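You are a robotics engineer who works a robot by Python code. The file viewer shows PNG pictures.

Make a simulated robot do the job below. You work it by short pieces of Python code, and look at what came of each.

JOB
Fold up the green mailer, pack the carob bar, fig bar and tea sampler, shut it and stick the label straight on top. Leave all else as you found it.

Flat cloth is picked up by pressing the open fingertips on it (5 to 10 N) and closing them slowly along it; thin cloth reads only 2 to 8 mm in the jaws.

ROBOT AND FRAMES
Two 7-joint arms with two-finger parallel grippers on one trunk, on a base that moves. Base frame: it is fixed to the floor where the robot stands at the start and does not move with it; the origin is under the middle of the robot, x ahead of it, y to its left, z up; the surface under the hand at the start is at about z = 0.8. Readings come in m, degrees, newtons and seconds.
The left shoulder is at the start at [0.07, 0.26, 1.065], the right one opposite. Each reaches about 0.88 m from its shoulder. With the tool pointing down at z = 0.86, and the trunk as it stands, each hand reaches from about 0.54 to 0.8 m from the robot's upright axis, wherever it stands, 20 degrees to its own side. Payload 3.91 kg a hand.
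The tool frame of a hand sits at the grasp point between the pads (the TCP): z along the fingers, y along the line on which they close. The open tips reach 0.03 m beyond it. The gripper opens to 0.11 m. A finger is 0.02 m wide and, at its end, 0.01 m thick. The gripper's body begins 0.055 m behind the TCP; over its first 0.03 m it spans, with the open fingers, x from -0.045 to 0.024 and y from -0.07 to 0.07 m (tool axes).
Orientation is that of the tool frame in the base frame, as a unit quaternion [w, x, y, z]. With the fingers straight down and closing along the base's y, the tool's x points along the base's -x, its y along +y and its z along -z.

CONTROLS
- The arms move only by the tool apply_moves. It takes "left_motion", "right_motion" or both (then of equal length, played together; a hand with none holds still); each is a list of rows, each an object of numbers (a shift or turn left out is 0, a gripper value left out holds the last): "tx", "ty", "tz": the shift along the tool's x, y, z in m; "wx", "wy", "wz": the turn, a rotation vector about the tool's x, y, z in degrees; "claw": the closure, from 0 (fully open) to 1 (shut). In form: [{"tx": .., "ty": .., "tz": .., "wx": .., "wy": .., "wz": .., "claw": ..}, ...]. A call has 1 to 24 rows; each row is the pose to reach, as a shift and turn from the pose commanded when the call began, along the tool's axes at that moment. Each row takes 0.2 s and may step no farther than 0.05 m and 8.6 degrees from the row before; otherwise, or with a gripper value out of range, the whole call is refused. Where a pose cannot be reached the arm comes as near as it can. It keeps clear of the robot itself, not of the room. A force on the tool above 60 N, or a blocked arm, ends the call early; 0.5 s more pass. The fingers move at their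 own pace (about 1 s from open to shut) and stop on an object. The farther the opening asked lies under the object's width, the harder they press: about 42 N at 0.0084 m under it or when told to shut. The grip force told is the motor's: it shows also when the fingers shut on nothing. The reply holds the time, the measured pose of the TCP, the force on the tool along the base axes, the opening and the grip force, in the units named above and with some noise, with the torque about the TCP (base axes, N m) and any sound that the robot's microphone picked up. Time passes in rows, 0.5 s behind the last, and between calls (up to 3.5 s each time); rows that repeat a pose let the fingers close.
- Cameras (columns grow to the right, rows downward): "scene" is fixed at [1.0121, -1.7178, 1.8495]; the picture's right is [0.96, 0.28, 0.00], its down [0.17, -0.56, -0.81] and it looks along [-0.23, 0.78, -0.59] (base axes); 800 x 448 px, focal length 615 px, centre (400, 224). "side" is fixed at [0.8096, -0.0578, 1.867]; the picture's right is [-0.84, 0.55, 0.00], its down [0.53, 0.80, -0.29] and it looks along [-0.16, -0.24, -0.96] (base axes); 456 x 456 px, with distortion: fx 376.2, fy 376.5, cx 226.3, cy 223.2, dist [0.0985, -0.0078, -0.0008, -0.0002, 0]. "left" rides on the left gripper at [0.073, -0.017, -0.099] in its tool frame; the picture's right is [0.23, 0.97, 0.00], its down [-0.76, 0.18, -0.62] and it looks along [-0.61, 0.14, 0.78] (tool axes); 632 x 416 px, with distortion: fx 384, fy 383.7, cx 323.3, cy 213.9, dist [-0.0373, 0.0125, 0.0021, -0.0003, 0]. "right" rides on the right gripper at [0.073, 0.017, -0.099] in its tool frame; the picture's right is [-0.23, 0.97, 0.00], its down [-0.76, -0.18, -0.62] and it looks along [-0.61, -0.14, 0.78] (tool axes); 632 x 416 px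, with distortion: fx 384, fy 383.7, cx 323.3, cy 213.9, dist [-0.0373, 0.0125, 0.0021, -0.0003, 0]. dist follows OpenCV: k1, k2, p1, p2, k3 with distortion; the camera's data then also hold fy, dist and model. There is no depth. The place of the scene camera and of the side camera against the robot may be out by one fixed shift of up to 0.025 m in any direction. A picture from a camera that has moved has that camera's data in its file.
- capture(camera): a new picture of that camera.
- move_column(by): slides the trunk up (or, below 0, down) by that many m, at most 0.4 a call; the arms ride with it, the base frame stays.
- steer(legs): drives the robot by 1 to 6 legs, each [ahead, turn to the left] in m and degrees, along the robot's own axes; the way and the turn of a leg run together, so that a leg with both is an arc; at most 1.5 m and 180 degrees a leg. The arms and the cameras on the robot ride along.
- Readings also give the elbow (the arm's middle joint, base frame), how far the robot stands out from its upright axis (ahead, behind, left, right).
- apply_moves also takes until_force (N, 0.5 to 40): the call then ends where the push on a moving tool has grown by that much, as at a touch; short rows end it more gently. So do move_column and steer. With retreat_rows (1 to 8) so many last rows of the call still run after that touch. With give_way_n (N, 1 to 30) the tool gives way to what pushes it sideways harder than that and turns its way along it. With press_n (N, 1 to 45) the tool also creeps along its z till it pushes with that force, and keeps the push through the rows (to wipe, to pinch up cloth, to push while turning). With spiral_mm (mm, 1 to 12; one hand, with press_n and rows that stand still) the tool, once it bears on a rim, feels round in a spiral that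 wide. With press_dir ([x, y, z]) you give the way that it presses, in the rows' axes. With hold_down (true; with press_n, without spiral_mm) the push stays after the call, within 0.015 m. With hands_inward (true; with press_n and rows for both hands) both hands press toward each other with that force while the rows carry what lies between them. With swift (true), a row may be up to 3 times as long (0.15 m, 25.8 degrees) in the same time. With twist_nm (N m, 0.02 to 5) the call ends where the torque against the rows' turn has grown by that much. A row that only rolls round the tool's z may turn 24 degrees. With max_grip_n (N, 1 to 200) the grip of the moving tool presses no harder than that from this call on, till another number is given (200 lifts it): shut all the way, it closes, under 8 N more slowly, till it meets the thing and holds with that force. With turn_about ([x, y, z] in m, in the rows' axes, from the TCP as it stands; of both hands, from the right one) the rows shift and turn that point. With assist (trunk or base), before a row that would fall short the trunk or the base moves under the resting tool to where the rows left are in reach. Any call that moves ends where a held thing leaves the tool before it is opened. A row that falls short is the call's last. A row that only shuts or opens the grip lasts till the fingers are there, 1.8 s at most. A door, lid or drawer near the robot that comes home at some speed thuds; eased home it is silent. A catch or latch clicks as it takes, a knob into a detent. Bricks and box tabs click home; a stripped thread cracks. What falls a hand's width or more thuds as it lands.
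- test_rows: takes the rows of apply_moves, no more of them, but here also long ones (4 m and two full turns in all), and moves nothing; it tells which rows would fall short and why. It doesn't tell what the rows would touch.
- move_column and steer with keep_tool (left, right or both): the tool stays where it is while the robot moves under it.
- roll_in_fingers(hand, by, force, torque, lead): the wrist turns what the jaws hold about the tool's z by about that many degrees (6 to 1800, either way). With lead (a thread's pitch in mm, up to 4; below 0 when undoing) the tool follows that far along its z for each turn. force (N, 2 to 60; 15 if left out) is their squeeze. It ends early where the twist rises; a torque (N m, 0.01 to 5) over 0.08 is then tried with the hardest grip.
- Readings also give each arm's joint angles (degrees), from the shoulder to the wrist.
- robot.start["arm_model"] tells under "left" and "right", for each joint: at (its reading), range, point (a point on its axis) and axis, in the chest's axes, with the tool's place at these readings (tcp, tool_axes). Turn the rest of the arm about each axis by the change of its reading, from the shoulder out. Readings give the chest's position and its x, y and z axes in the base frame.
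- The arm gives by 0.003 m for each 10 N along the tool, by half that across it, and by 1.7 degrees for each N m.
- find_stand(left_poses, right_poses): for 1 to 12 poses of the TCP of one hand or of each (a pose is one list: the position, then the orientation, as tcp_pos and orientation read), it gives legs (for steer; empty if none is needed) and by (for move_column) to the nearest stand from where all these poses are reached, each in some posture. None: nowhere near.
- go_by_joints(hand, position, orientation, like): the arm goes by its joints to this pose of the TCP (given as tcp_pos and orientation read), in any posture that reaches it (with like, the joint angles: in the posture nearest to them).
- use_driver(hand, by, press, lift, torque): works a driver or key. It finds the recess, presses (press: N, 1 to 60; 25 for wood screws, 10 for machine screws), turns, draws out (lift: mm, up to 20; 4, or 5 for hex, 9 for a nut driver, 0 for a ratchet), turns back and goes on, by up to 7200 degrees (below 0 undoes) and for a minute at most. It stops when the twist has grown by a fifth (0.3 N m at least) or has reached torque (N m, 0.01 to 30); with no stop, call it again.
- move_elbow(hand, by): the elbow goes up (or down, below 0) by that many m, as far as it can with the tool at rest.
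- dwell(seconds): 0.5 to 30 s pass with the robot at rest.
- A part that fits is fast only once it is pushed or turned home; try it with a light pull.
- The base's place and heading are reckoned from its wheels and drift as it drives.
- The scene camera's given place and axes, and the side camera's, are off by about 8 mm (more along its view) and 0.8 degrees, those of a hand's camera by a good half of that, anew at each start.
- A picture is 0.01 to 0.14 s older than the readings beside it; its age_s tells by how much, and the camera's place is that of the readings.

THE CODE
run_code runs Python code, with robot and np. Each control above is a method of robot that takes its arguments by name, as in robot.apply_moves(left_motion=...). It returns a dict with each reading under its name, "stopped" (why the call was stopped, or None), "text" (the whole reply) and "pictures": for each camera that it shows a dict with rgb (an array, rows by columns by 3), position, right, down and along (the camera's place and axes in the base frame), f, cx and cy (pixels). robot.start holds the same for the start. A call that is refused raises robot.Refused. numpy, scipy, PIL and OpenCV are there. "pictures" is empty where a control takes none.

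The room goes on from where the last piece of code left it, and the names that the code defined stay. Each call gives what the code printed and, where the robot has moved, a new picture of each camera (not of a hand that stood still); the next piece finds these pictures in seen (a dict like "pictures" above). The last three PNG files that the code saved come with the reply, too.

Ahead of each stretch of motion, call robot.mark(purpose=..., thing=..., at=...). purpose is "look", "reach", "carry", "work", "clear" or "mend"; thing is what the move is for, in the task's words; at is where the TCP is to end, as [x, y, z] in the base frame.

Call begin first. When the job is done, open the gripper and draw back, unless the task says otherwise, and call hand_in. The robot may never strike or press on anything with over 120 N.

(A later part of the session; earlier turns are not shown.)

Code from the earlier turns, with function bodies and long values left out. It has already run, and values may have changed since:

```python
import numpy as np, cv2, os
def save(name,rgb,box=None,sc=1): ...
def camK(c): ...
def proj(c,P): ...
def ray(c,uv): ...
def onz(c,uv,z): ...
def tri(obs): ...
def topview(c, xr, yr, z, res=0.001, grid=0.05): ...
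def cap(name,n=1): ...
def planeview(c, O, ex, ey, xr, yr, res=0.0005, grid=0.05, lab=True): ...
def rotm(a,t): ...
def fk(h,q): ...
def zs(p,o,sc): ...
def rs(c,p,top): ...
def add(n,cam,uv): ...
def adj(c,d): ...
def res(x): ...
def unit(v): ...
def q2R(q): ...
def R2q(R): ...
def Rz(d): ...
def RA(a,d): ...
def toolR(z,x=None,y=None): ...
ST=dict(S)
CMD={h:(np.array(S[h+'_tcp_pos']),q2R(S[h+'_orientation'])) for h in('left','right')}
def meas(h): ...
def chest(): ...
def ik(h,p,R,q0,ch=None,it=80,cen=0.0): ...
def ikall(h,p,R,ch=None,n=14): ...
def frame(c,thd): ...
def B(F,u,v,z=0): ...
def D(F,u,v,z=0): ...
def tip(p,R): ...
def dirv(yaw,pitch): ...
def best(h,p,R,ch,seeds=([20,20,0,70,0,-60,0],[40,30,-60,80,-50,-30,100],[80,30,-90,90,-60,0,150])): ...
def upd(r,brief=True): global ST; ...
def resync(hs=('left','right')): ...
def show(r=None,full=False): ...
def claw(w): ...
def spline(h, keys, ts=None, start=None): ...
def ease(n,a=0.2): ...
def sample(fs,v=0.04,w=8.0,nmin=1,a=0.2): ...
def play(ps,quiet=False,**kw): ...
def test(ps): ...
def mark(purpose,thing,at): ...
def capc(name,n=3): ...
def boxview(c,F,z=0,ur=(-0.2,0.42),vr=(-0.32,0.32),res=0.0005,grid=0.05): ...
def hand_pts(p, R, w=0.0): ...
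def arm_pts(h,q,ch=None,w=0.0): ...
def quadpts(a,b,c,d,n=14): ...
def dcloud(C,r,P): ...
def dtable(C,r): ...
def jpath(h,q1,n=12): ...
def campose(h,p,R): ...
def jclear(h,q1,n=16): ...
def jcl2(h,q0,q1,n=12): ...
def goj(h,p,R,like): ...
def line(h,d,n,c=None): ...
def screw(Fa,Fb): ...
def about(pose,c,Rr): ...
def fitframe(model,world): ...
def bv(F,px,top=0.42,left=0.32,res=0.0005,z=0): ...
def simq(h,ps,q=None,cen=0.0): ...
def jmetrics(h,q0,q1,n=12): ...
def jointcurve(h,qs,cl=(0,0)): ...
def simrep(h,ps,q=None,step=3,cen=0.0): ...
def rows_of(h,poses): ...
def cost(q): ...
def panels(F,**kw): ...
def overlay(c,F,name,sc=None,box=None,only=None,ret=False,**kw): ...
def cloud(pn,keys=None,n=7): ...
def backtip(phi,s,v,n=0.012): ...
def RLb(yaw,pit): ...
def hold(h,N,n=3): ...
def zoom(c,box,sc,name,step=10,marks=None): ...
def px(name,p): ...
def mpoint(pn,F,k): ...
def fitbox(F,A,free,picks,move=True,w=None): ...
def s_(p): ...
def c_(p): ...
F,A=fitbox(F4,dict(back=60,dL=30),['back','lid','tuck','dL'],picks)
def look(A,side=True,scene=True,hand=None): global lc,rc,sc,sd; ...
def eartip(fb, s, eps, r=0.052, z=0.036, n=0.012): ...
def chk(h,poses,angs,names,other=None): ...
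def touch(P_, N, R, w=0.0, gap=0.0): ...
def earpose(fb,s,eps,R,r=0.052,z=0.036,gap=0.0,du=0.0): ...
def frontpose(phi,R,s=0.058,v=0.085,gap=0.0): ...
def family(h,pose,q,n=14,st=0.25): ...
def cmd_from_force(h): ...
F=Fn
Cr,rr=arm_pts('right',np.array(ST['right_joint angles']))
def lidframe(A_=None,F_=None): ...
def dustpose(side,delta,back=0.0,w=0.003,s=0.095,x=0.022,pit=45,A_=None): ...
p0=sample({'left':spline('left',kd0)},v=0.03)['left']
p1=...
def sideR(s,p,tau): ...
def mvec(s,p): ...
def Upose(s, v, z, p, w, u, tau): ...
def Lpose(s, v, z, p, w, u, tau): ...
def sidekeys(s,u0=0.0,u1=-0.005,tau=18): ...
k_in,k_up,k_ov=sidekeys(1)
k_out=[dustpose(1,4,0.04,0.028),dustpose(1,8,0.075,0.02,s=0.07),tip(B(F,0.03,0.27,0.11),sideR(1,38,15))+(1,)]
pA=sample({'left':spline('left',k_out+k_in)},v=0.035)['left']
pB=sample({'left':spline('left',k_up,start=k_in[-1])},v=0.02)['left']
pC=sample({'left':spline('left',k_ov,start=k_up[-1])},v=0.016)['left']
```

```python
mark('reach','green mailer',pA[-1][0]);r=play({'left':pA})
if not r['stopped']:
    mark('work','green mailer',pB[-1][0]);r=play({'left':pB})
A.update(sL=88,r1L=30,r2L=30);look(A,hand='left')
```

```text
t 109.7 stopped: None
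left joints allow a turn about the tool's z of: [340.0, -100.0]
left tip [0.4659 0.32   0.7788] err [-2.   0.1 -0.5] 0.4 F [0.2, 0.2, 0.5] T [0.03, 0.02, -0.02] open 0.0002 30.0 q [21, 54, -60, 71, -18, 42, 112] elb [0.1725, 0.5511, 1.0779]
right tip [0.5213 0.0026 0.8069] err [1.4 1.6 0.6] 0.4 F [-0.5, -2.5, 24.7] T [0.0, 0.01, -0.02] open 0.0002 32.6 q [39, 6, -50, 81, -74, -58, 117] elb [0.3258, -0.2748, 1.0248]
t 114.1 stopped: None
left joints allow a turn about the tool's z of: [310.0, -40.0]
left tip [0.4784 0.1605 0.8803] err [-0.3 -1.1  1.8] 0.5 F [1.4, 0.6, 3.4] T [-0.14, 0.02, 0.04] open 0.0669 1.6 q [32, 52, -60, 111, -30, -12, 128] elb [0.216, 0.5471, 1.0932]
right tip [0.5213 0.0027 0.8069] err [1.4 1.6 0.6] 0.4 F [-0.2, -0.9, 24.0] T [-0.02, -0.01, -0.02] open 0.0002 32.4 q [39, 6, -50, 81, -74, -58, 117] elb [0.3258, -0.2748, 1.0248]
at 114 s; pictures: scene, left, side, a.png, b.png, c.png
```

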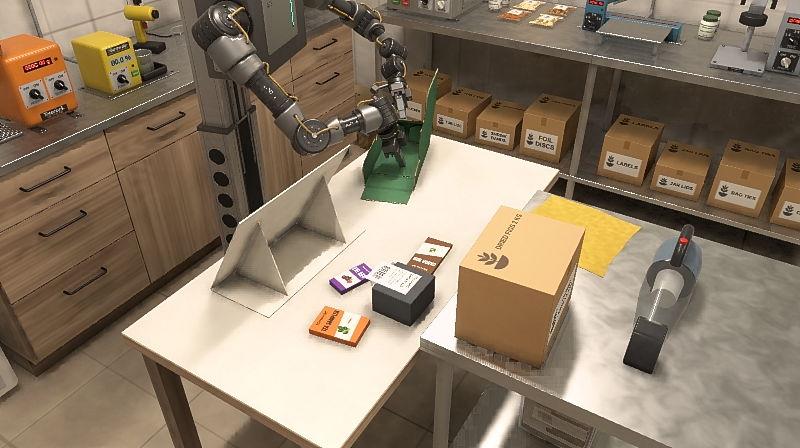

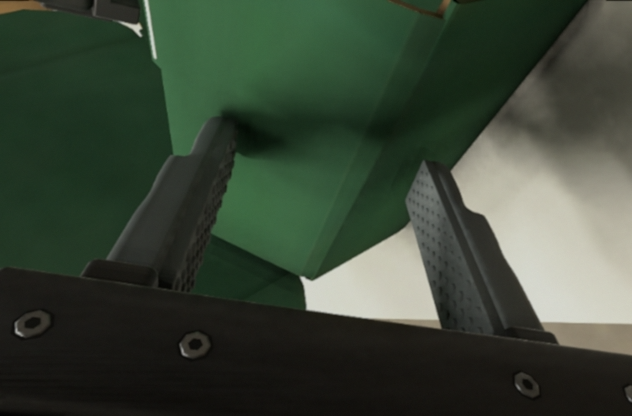

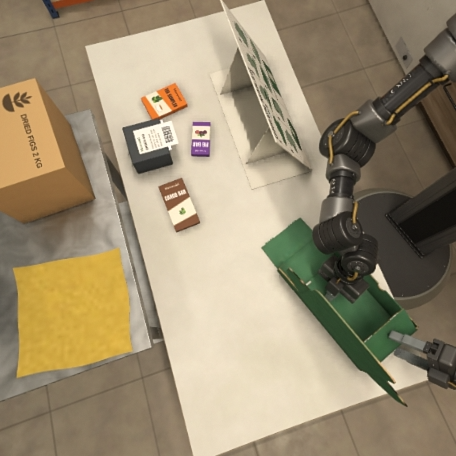

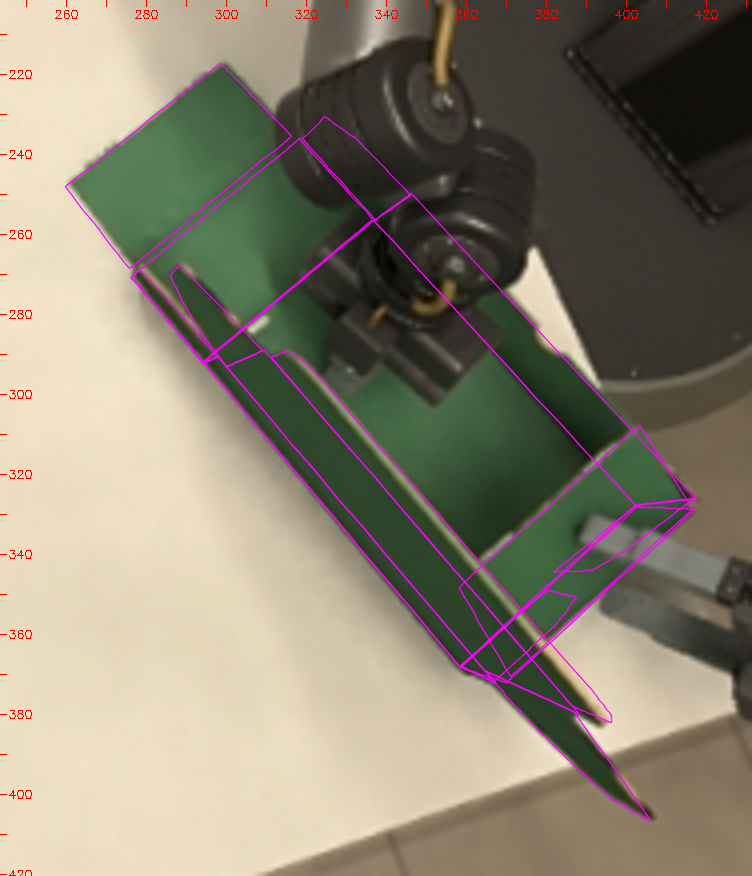

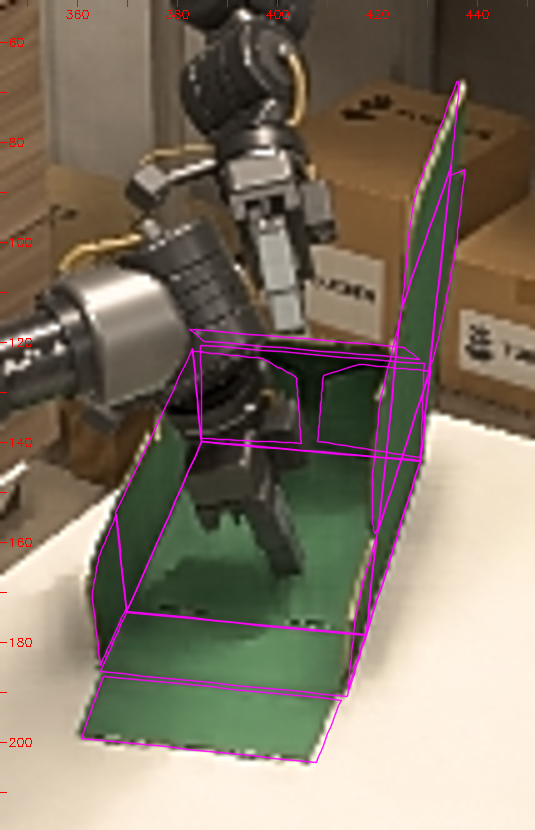

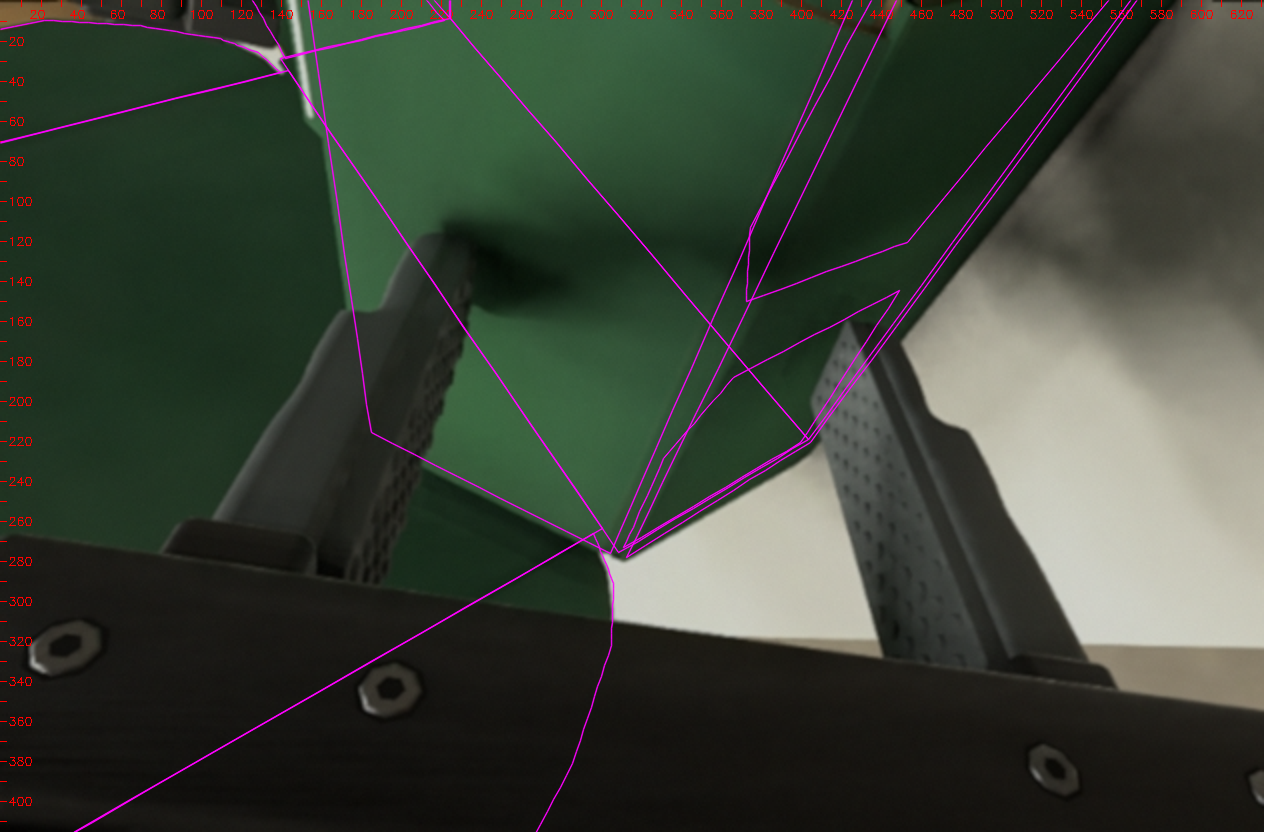

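```python
k_ov=[Lpose(1,0.1262,0.05,57,0.06,-0.004,20),Lpose(1,0.1262,0.047,72,0.055,-0.003,22),Lpose(1,0.1262,0.037,81,0.045,-0.001,24),Lpose(1,0.1262,0.026,86,0.03,0.0,25)]
pC=sample({'left':spline('left',k_ov)},v=0.012,w=5)['left'];print(len(pC));r=test({'left':pC});dm,em,out=simrep('left',pC,step=5,cen=0.1)
if 'every row' in r['text']:
    mark('work','green mailer',pC[-1][0]);r=play({'left':pC},until_force=14)
    A.update(sL=90,r1L=76,r2L=76);look(A,hand='left')
```

```text
12
every row is in reach
   0 [ 31.  51. -57. 112. -33. -14. 128.] 0.0000 [0.21 0.54 1.09] card 0.488 table 0.051
   5 [ 39.  42. -59. 116. -59. -41. 142.] 0.0000 [0.27 0.49 1.08] card 0.474 table 0.050
   10 [ 59.  29. -88. 111. -75. -53. 170.] 0.0000 [0.37 0.42 1.13] card 0.439 table 0.030
   11 [ 60.  29. -90. 110. -76. -54. 171.] 0.0000 [0.37 0.41 1.13] card 0.439 table 0.026
t 117.5 stopped: None
left joints allow a turn about the tool's z of: [360.0, 0.0]
left tip [0.4833 0.1663 0.8301] err [0.1 0.1 0. ] 0.1 F [0.6, -2.2, 1.4] T [-0.06, -0.09, 0.01] open 0.0303 0.0 q [58, 29, -86, 110, -79, -55, 170] elb [0.3656, 0.4152, 1.1143]
right tip [0.5214 0.0027 0.8069] err [1.4 1.6 0.6] 0.4 F [0.4, -0.7, 23.5] T [-0.03, 0.03, 0.0] open 0.0002 32.0 q [39, 6, -50, 81, -74, -58, 118] elb [0.326, -0.2783, 1.021]
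at 117 s; pictures: scene, left, side, a.png, b.png, c.png
```

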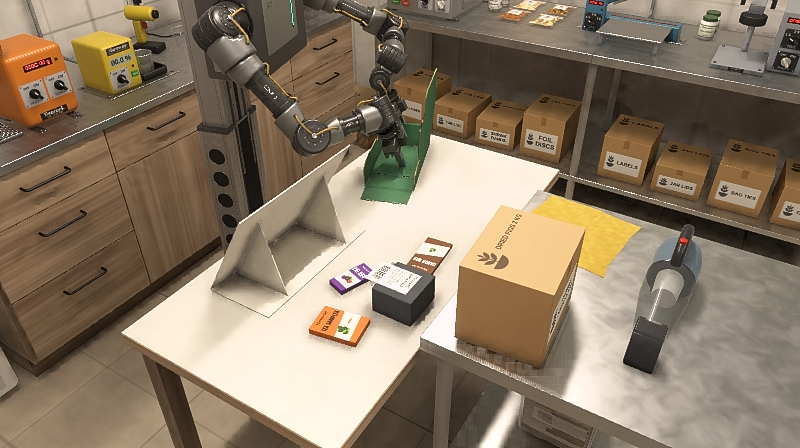

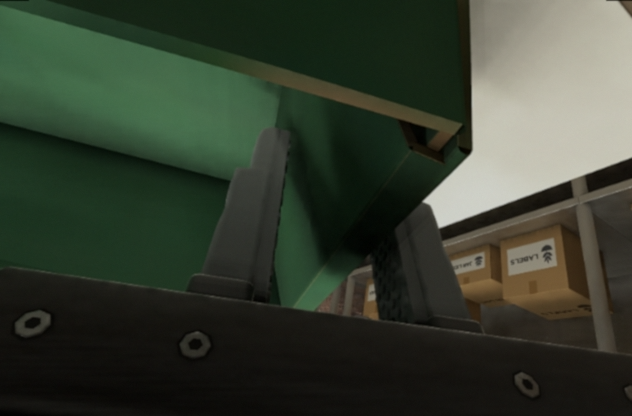

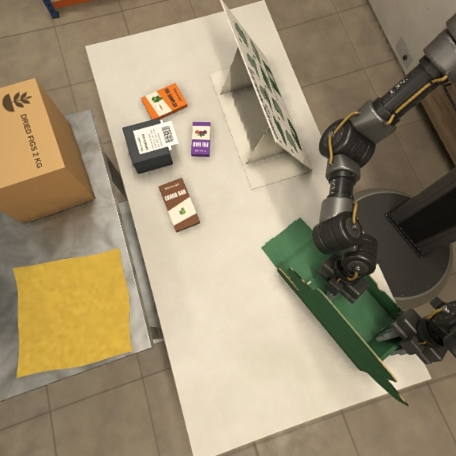

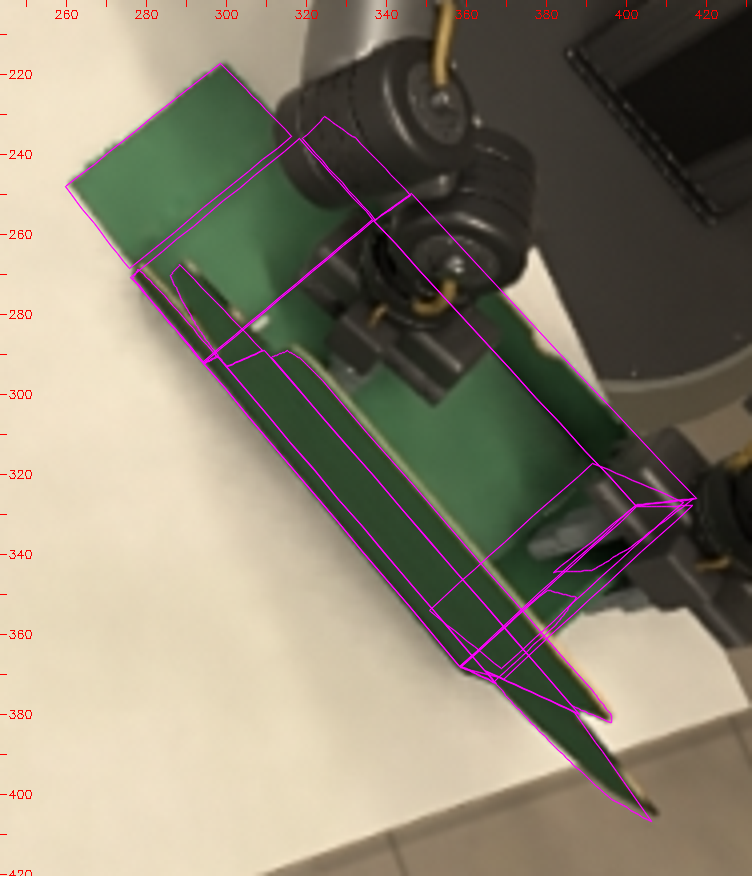

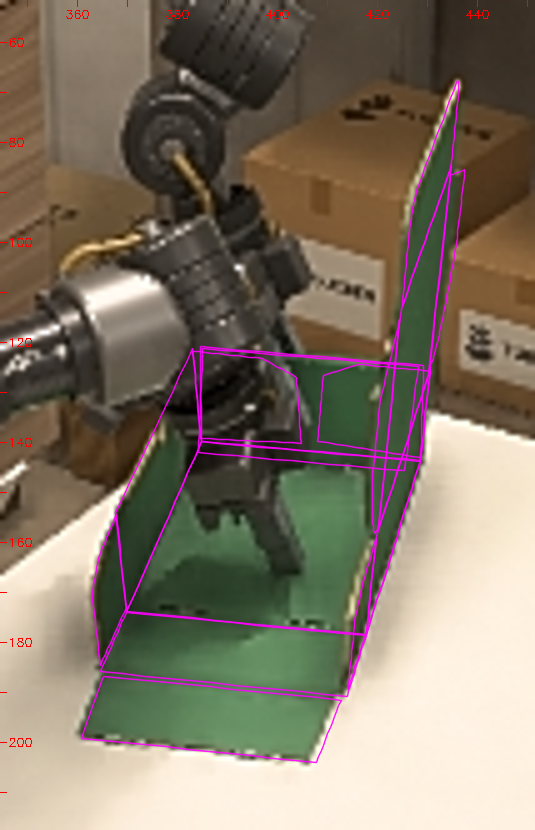

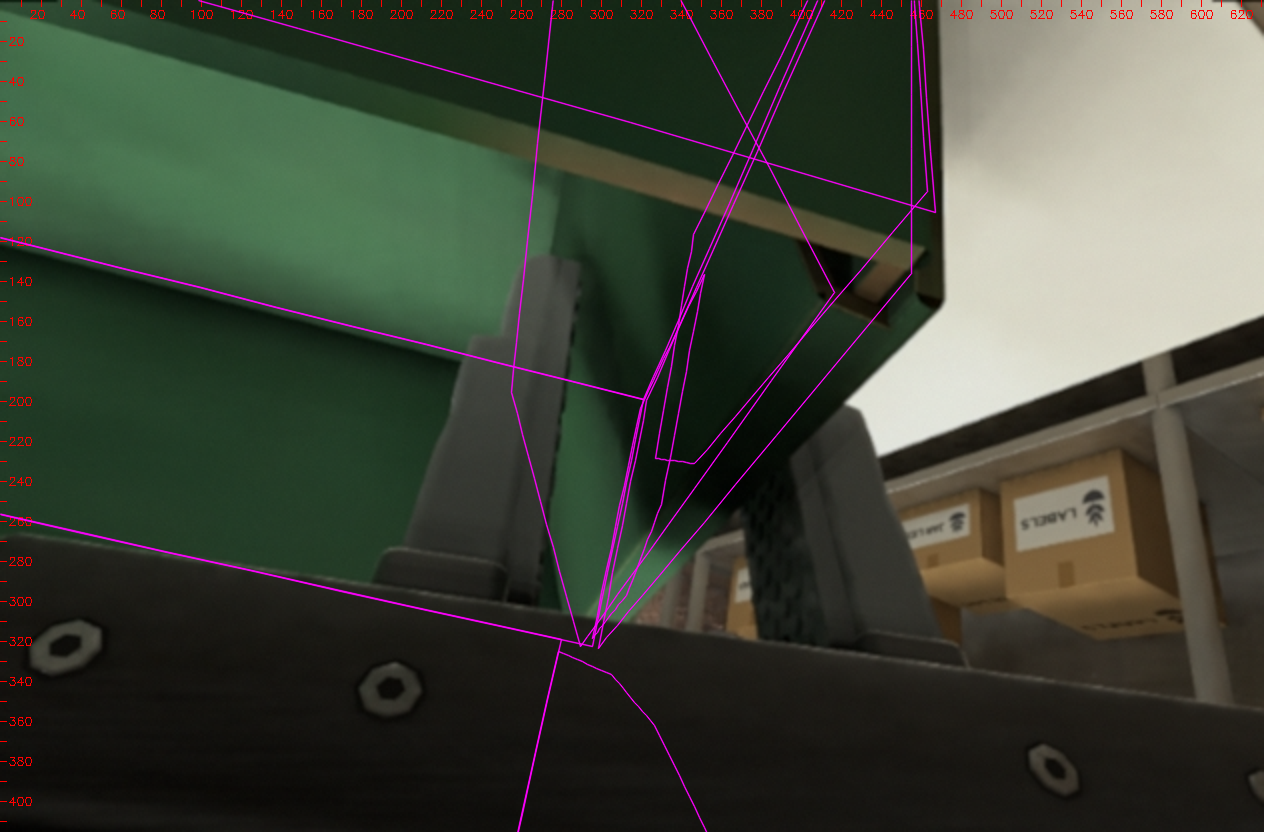

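```python
def Cpose(s,v,z,p,w,u,tau): return tip(B(F,u,s*v,z),sideR(s,p,tau))+(claw(w),)
for tau in(25,28,31):
    kk=[Lpose(1,0.126,0.023,88,0.021,0.001,(25+tau)/2),Lpose(1,0.1255,0.021,90,0.014,0.002,tau),Cpose(1,0.1208,0.021,90.5,0.008,0.002,tau)]
    print(tau);r=test({'left':kk});chk('left',kk[-1:],[{}],('front','lid','base'),(Cr,rr))
    print([ (o[1].round(0).tolist()) for o in family('left',kk[-1],np.array(ST['left_joint angles']))[::4]])
```

```text
25
every row is in reach
{} {'front': 0.033, 'lid': 0.085, 'base': 0.021} table 0.022 other 0.054
[]
28
every row is in reach
{} {'front': 0.028, 'lid': 0.09, 'base': 0.021} table 0.022 other 0.055
[]
31
every row is in reach
{} {'front': 0.023, 'lid': 0.091, 'base': 0.021} table 0.022 other 0.057
[]
at 117 s; pictures: scene, side
```

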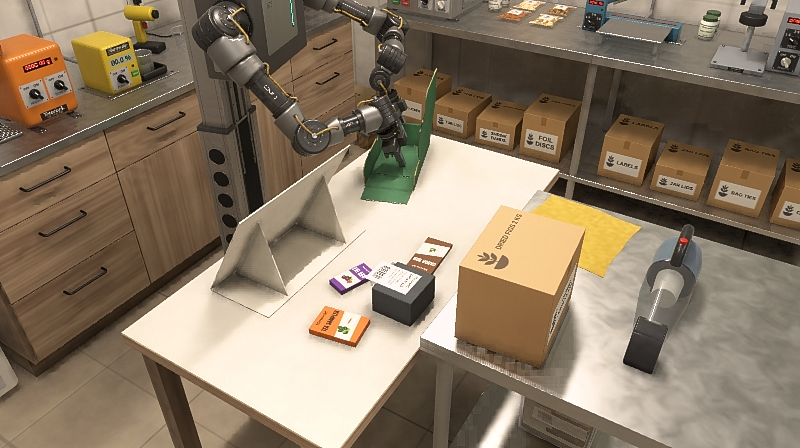

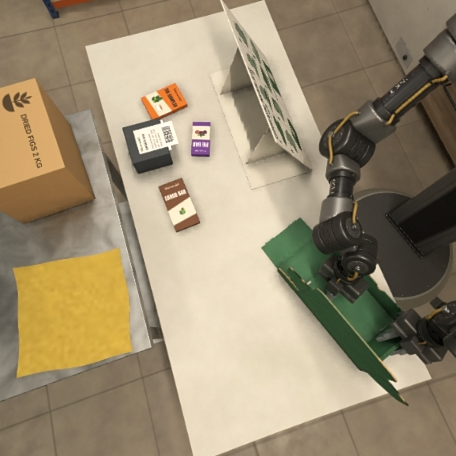

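```python
tau=28
kk=[Lpose(1,0.126,0.024,87.3,0.024,0.001,26),Lpose(1,0.1258,0.022,88.6,0.018,0.001,27),Lpose(1,0.1255,0.021,90,0.013,0.002,tau),Cpose(1,0.1206,0.021,90.5,0.008,0.002,tau),Cpose(1,0.1208,0.021,90.5,0.002,0.002,tau)]
kk+=[kk[-1]]*2
mark('work','green mailer',kk[-1][0]);r=play({'left':kk},max_grip_n=20);print(r['text'])
A.update(sL=90,r1L=90,r2L=90);look(A,hand='left')
```

```text
t 118.9 stopped: None
left joints allow a turn about the tool's z of: [360.0, 0.0]
left tip [0.4832 0.1669 0.83  ] err [-1.1 -7.7  6. ] 2.2 F [-4.9, -14.2, 18.3] T [-0.74, 0.01, -0.03] open 0.0235 16.5 q [56, 27, -86, 110, -83, -59, 172] elb [0.3651, 0.4077, 1.1079]
right tip [0.5213 0.0027 0.807 ] err [1.1 1.4 0.6] 0.8 F [4.5, 2.9, 22.5] T [0.12, -0.16, -0.01] open 0.0002 32.9 q [39, 6, -51, 82, -72, -58, 116] elb [0.3229, -0.2788, 1.0195]
clock: 118.9
left_tcp_pos: [0.4692, 0.1664, 0.8565]
left_orientation: [0.241, -0.046, 0.969, -0.003]
left_contact_force: [-4.9, -14.2, 18.3]
left_mean force: [-4.65, -14.18, 18.37]
left_torque: [-0.74, 0.01, -0.03]
left_opening: 0.0235
left_finger_force: 16.5
left_joint angles: [56.5, 27.1, -86.1, 109.8, -82.7, -59.2, 172.4]
left_elbow: [0.3651, 0.4077, 1.1079]
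right_tcp_pos: [0.5128, -0.0047, 0.8348]
right_orientation: [0.152, -0.068, 0.979, 0.115]
right_contact_force: [4.5, 2.9, 22.5]
right_mean force: [4.84, 3.13, 22.62]
right_still pressing with: 24
right_torque: [0.12, -0.16, -0.01]
right_opening: 0.0002
right_finger_force: 32.9
right_joint angles: [39.1, 6.5, -50.6, 81.5, -72.4, -58.1, 116.3]
right_elbow: [0.3229, -0.2788, 1.0195]
left joints allow a turn about the tool's z of: [360.0, 0.0]
trunk travel left (down, up): [-0.811, 0.129]
robot x, y, heading: [0.0023, 0.0003, 0.3]
stands out: [0.548, 0.284, 0.466, 0.358]
chest position: [-0.0044, -0.0018, 1.302]
chest axes: [[1.0, -0.0002, 0.0035], [0.0002, 1.0, 0.0019], [-0.0035, -0.0019, 1.0]]
at 119 s; pictures: scene, left, side, a.png, b.png, c.png
```

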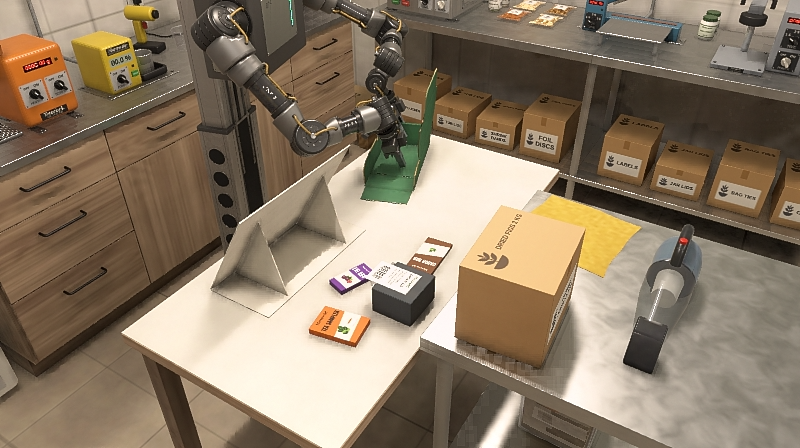

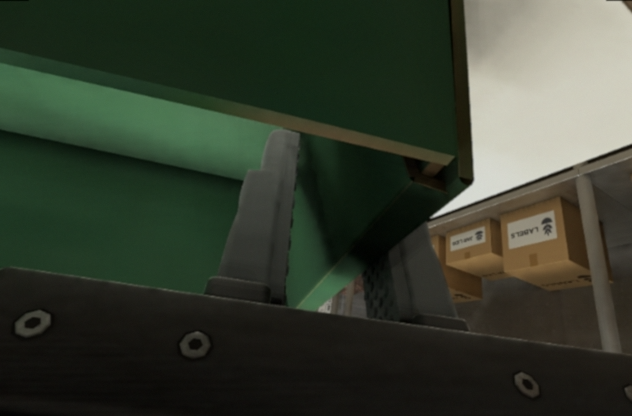

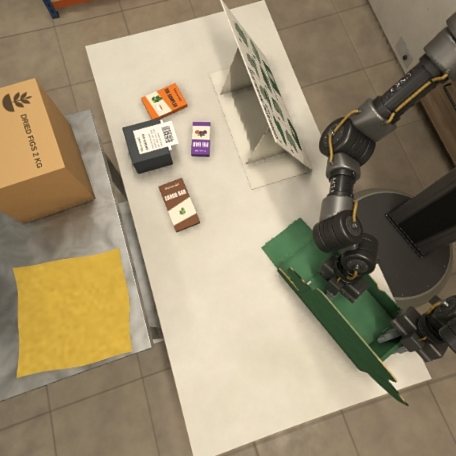

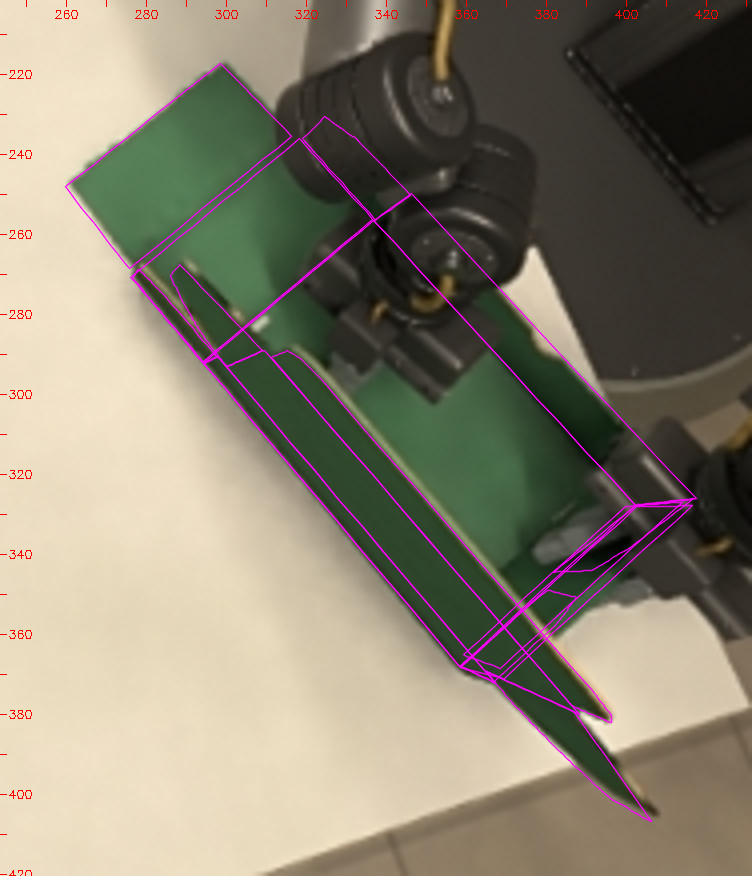

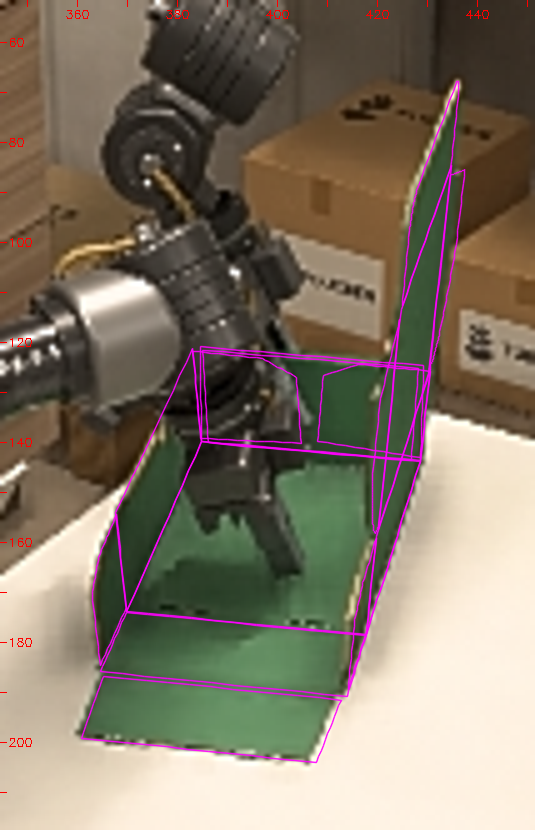

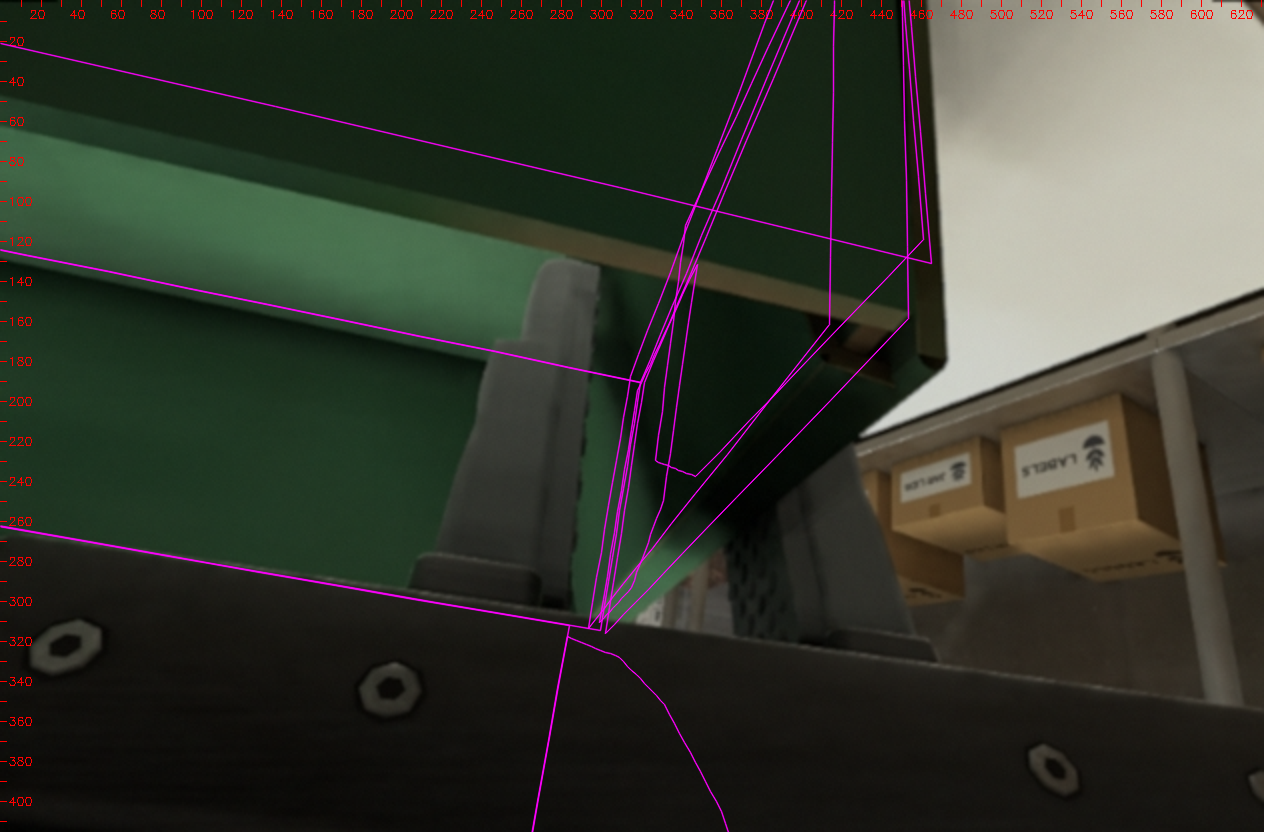

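```python
p,R=CMD['left']
kk=[(p+[0,0,z],R) for z in(0.003,0.006,0.008,0.008,0.008,0.008)]
mark('work','green mailer',kk[-1][0]);r=play({'left':kk});print(r['text'])
look(A,hand='left')
```

```text
t 119.2 stopped: None
left hand out of reach, approached as far as the arm can: row 1 (row 1: joint 5, 7 at its end (1 is at the shoulder); short by 0.004 m and 0.0 degrees) | left joints allow a turn about the tool's z of: [360.0, 0.0]
left tip [0.4832 0.167  0.83  ] err [-1.1 -7.6 -2. ] 2.2 F [-4.2, -14.5, 17.7] T [-0.77, 0.02, 0.04] open 0.0235 17.5 q [56, 27, -86, 110, -83, -59, 172] elb [0.3651, 0.4077, 1.1079]
right tip [0.5213 0.0027 0.807 ] err [1.1 1.4 0.6] 0.8 F [4.9, 2.4, 22.9] T [0.16, -0.16, -0.01] open 0.0002 32.1 q [39, 6, -51, 82, -72, -58, 116] elb [0.3246, -0.2812, 1.0189]
clock: 119.2
left_tcp_pos: [0.4692, 0.1665, 0.8565]
left_orientation: [0.241, -0.046, 0.969, -0.003]
left_contact_force: [-4.2, -14.5, 17.7]
left_torque: [-0.77, 0.02, 0.04]
left_opening: 0.0235
left_finger_force: 17.5
left_joint angles: [56.5, 27.1, -86.1, 109.8, -82.7, -59.2, 172.4]
left_elbow: [0.3651, 0.4077, 1.1079]
left hand out of reach, approached as far as the arm can: row 1 (row 1: joint 5, 7 at its end (1 is at the shoulder); short by 0.004 m and 0.0 degrees)
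right_tcp_pos: [0.5128, -0.0047, 0.8348]
right_orientation: [0.152, -0.068, 0.979, 0.115]
right_contact_force: [4.9, 2.4, 22.9]
right_still pressing with: 24
right_torque: [0.16, -0.16, -0.01]
right_opening: 0.0002
right_finger_force: 32.1
right_joint angles: [39.1, 6.5, -50.6, 81.5, -72.4, -58.1, 116.3]
right_elbow: [0.3246, -0.2812, 1.0189]
left joints allow a turn about the tool's z of: [360.0, 0.0]
trunk travel left (down, up): [-0.811, 0.129]
robot x, y, heading: [0.0023, 0.0003, 0.3]
stands out: [0.548, 0.284, 0.466, 0.358]
chest position: [-0.0043, -0.0018, 1.302]
chest axes: [[1.0, -0.0001, 0.0034], [0.0001, 1.0, 0.0019], [-0.0034, -0.0019, 1.0]]
at 119 s; pictures: scene, side, a.png, b.png, c.png
```

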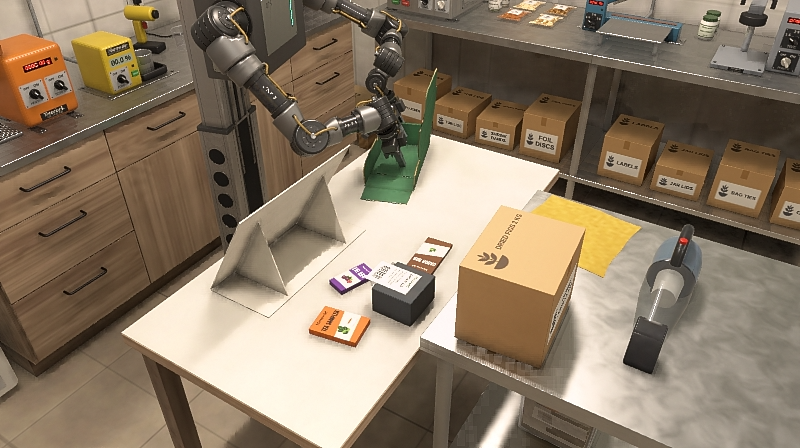

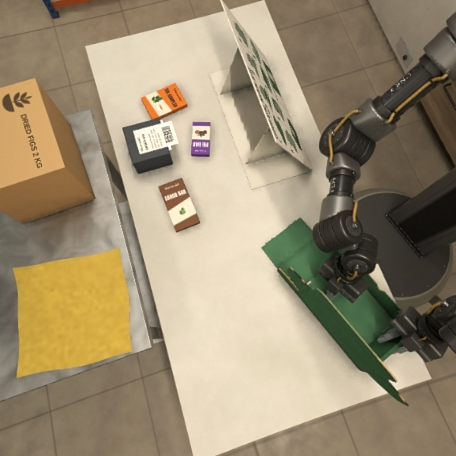

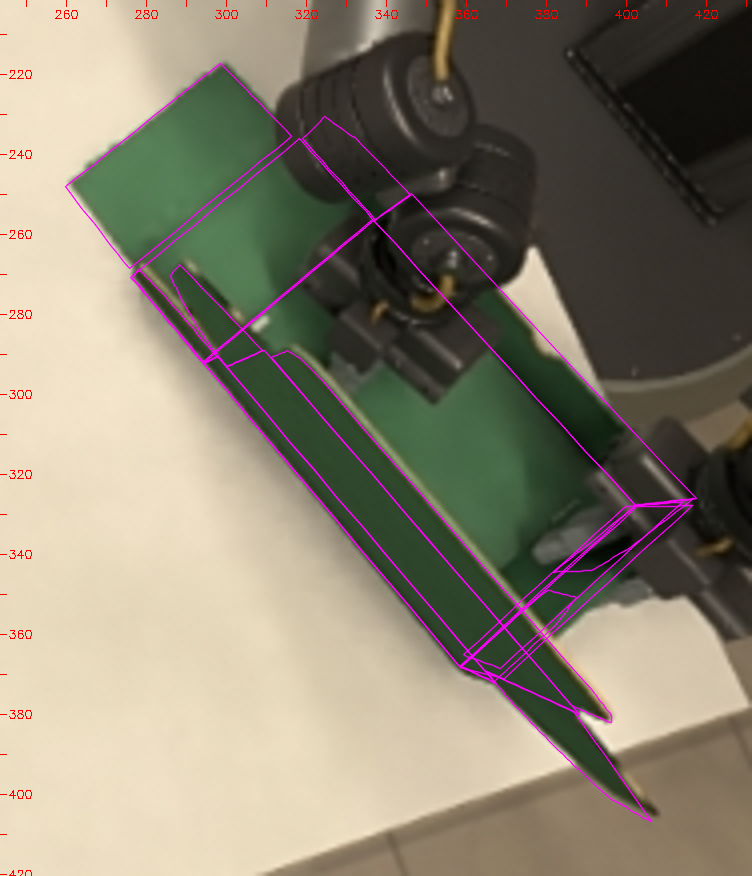

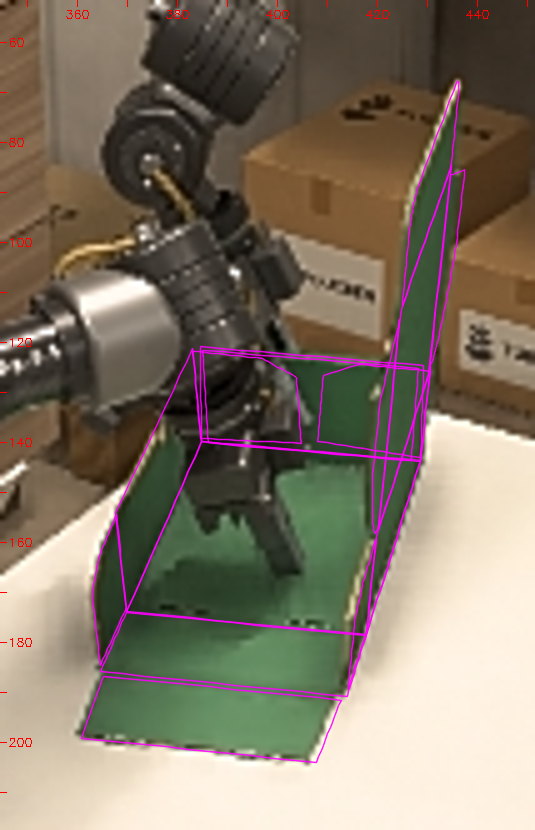

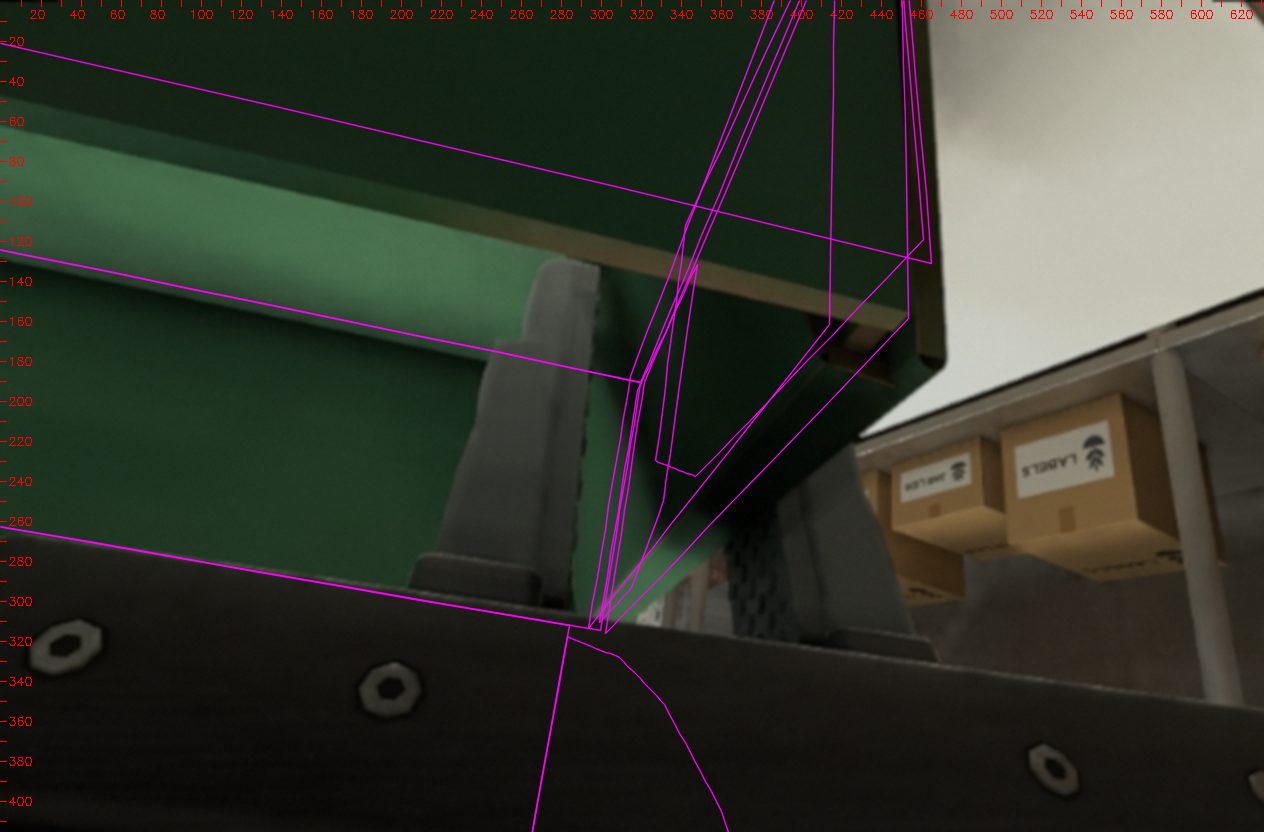

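```python
def bx(P_): return F[1].T@(np.asarray(P_)-F[0])
pm,Rm=meas('left');print('meas tip',bx(pm+0.03*Rm[:,2]),F[1].T@Rm)
CMD['left']=(p,R)   # the command before the row that fell short
for dpit in(2,4):
    Rn=RA(D(F,1,0,0),-dpit)@R
    t0=p+0.03*R[:,2]
    kk=[tip(t0+[0,0,0.004]+D(F,0,-0.001),RA(D(F,1,0,0),-dpit/2)@R),tip(t0+[0,0,0.008]+D(F,0,-0.002),Rn)]
    print(F[1].T@Rn[:,2]);r=test({'left':kk})
for hz in(1.30,1.36,1.42):
    ch=(np.array([0,0,hz]),np.eye(3));print(hz,[(np.round(q).astype(int).tolist(),int(m)) for q,m,e in ikall('left',p,R,ch,6)[:3]],[(np.round(q).astype(int).tolist(),int(m)) for q,m,e in ikall('right',*meas('right'),ch,6)[:2]])
```

```text
meas tip [0.0001 0.1122 0.027 ] [[-0.8842  0.0115  0.467 ]
 [-0.003   0.9995 -0.0301]
 [-0.4672 -0.028  -0.8837]]
[ 0.4695 -0.0231 -0.8826]
every row is in reach
[ 0.4695 -0.0539 -0.8813]
every row is in reach
1.3 [([11, 20, -44, 114, 18, -90, 34], 24), ([7, 14, -26, 113, -25, -90, 58], 24), ([15, 22, -53, 113, 40, -91, 21], 24)] [([47, 10, -66, 84, -69, -49, 128], 15), ([13, -12, -20, 91, -9, -87, 22], 10)]
1.36 [([16, 24, -44, 103, -35, -78, 88], 36), ([7, 16, -43, 104, 27, -79, 24], 35), ([81, 8, -145, 103, -40, -47, -172], 0)] [([31, 6, -47, 76, -53, -60, 92], 28), ([18, -3, -27, 79, -36, -72, 56], 19)]
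1.42 [([23, 28, -63, 93, -17, -68, 86], 46), ([4, 13, -39, 93, 20, -68, 27], 36)] [([31, 6, -56, 66, -37, -50, 83], 28), ([22, 1, -39, 67, -29, -58, 60], 23)]
at 119 s; pictures: scene, side
```

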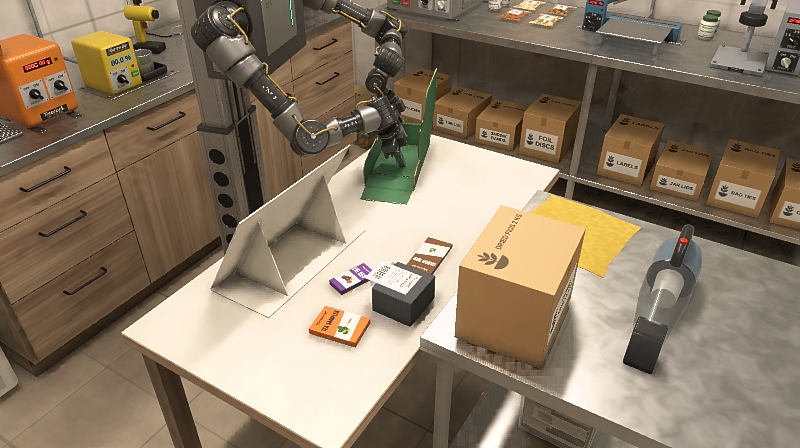

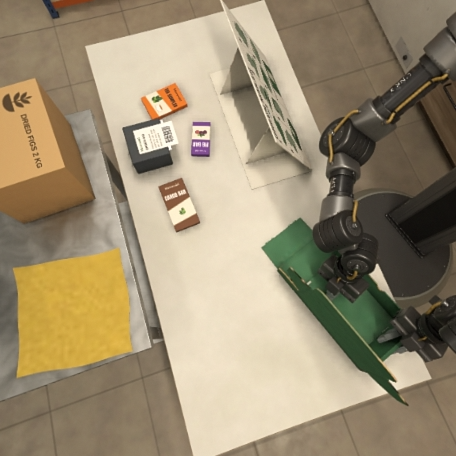

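```python
dpit=3;t0=p+0.03*R[:,2]
kk=[tip(t0+[0,0,0.004]+D(F,0,-0.001),RA(D(F,1,0,0),-dpit/2)@R)]+[tip(t0+[0,0,0.008]+D(F,0,-0.002),RA(D(F,1,0,0),-dpit)@R)]*4
mark('work','green mailer',kk[-1][0]);r=play({'left':kk})
pm,Rm=meas('left');print('meas tip',bx(pm+0.03*Rm[:,2]),F[1].T@Rm[:,2])
look(A,hand='left')
```

```text
t 120.4 stopped: None
left joints allow a turn about the tool's z of: [360.0, 0.0]
left tip [0.4841 0.1703 0.8311] err [-0.3 -2.8 -0.9] 1.3 F [-0.5, -7.0, -2.4] T [-0.39, 0.0, 0.03] open 0.0204 19.7 q [58, 29, -89, 111, -76, -58, 170] elb [0.3639, 0.4178, 1.1193]
right tip [0.5206 0.0044 0.8066] err [0.6 3.2 0.3] 0.6 F [0.4, 4.2, 22.1] T [0.14, 0.0, -0.05] open 0.0002 32.4 q [39, 6, -50, 82, -73, -58, 117] elb [0.326, -0.2751, 1.0205]
meas tip [0.0012 0.1154 0.0281] [ 0.462  -0.0596 -0.8849]
at 120 s; pictures: scene, left, side, a.png, b.png, c.png
```

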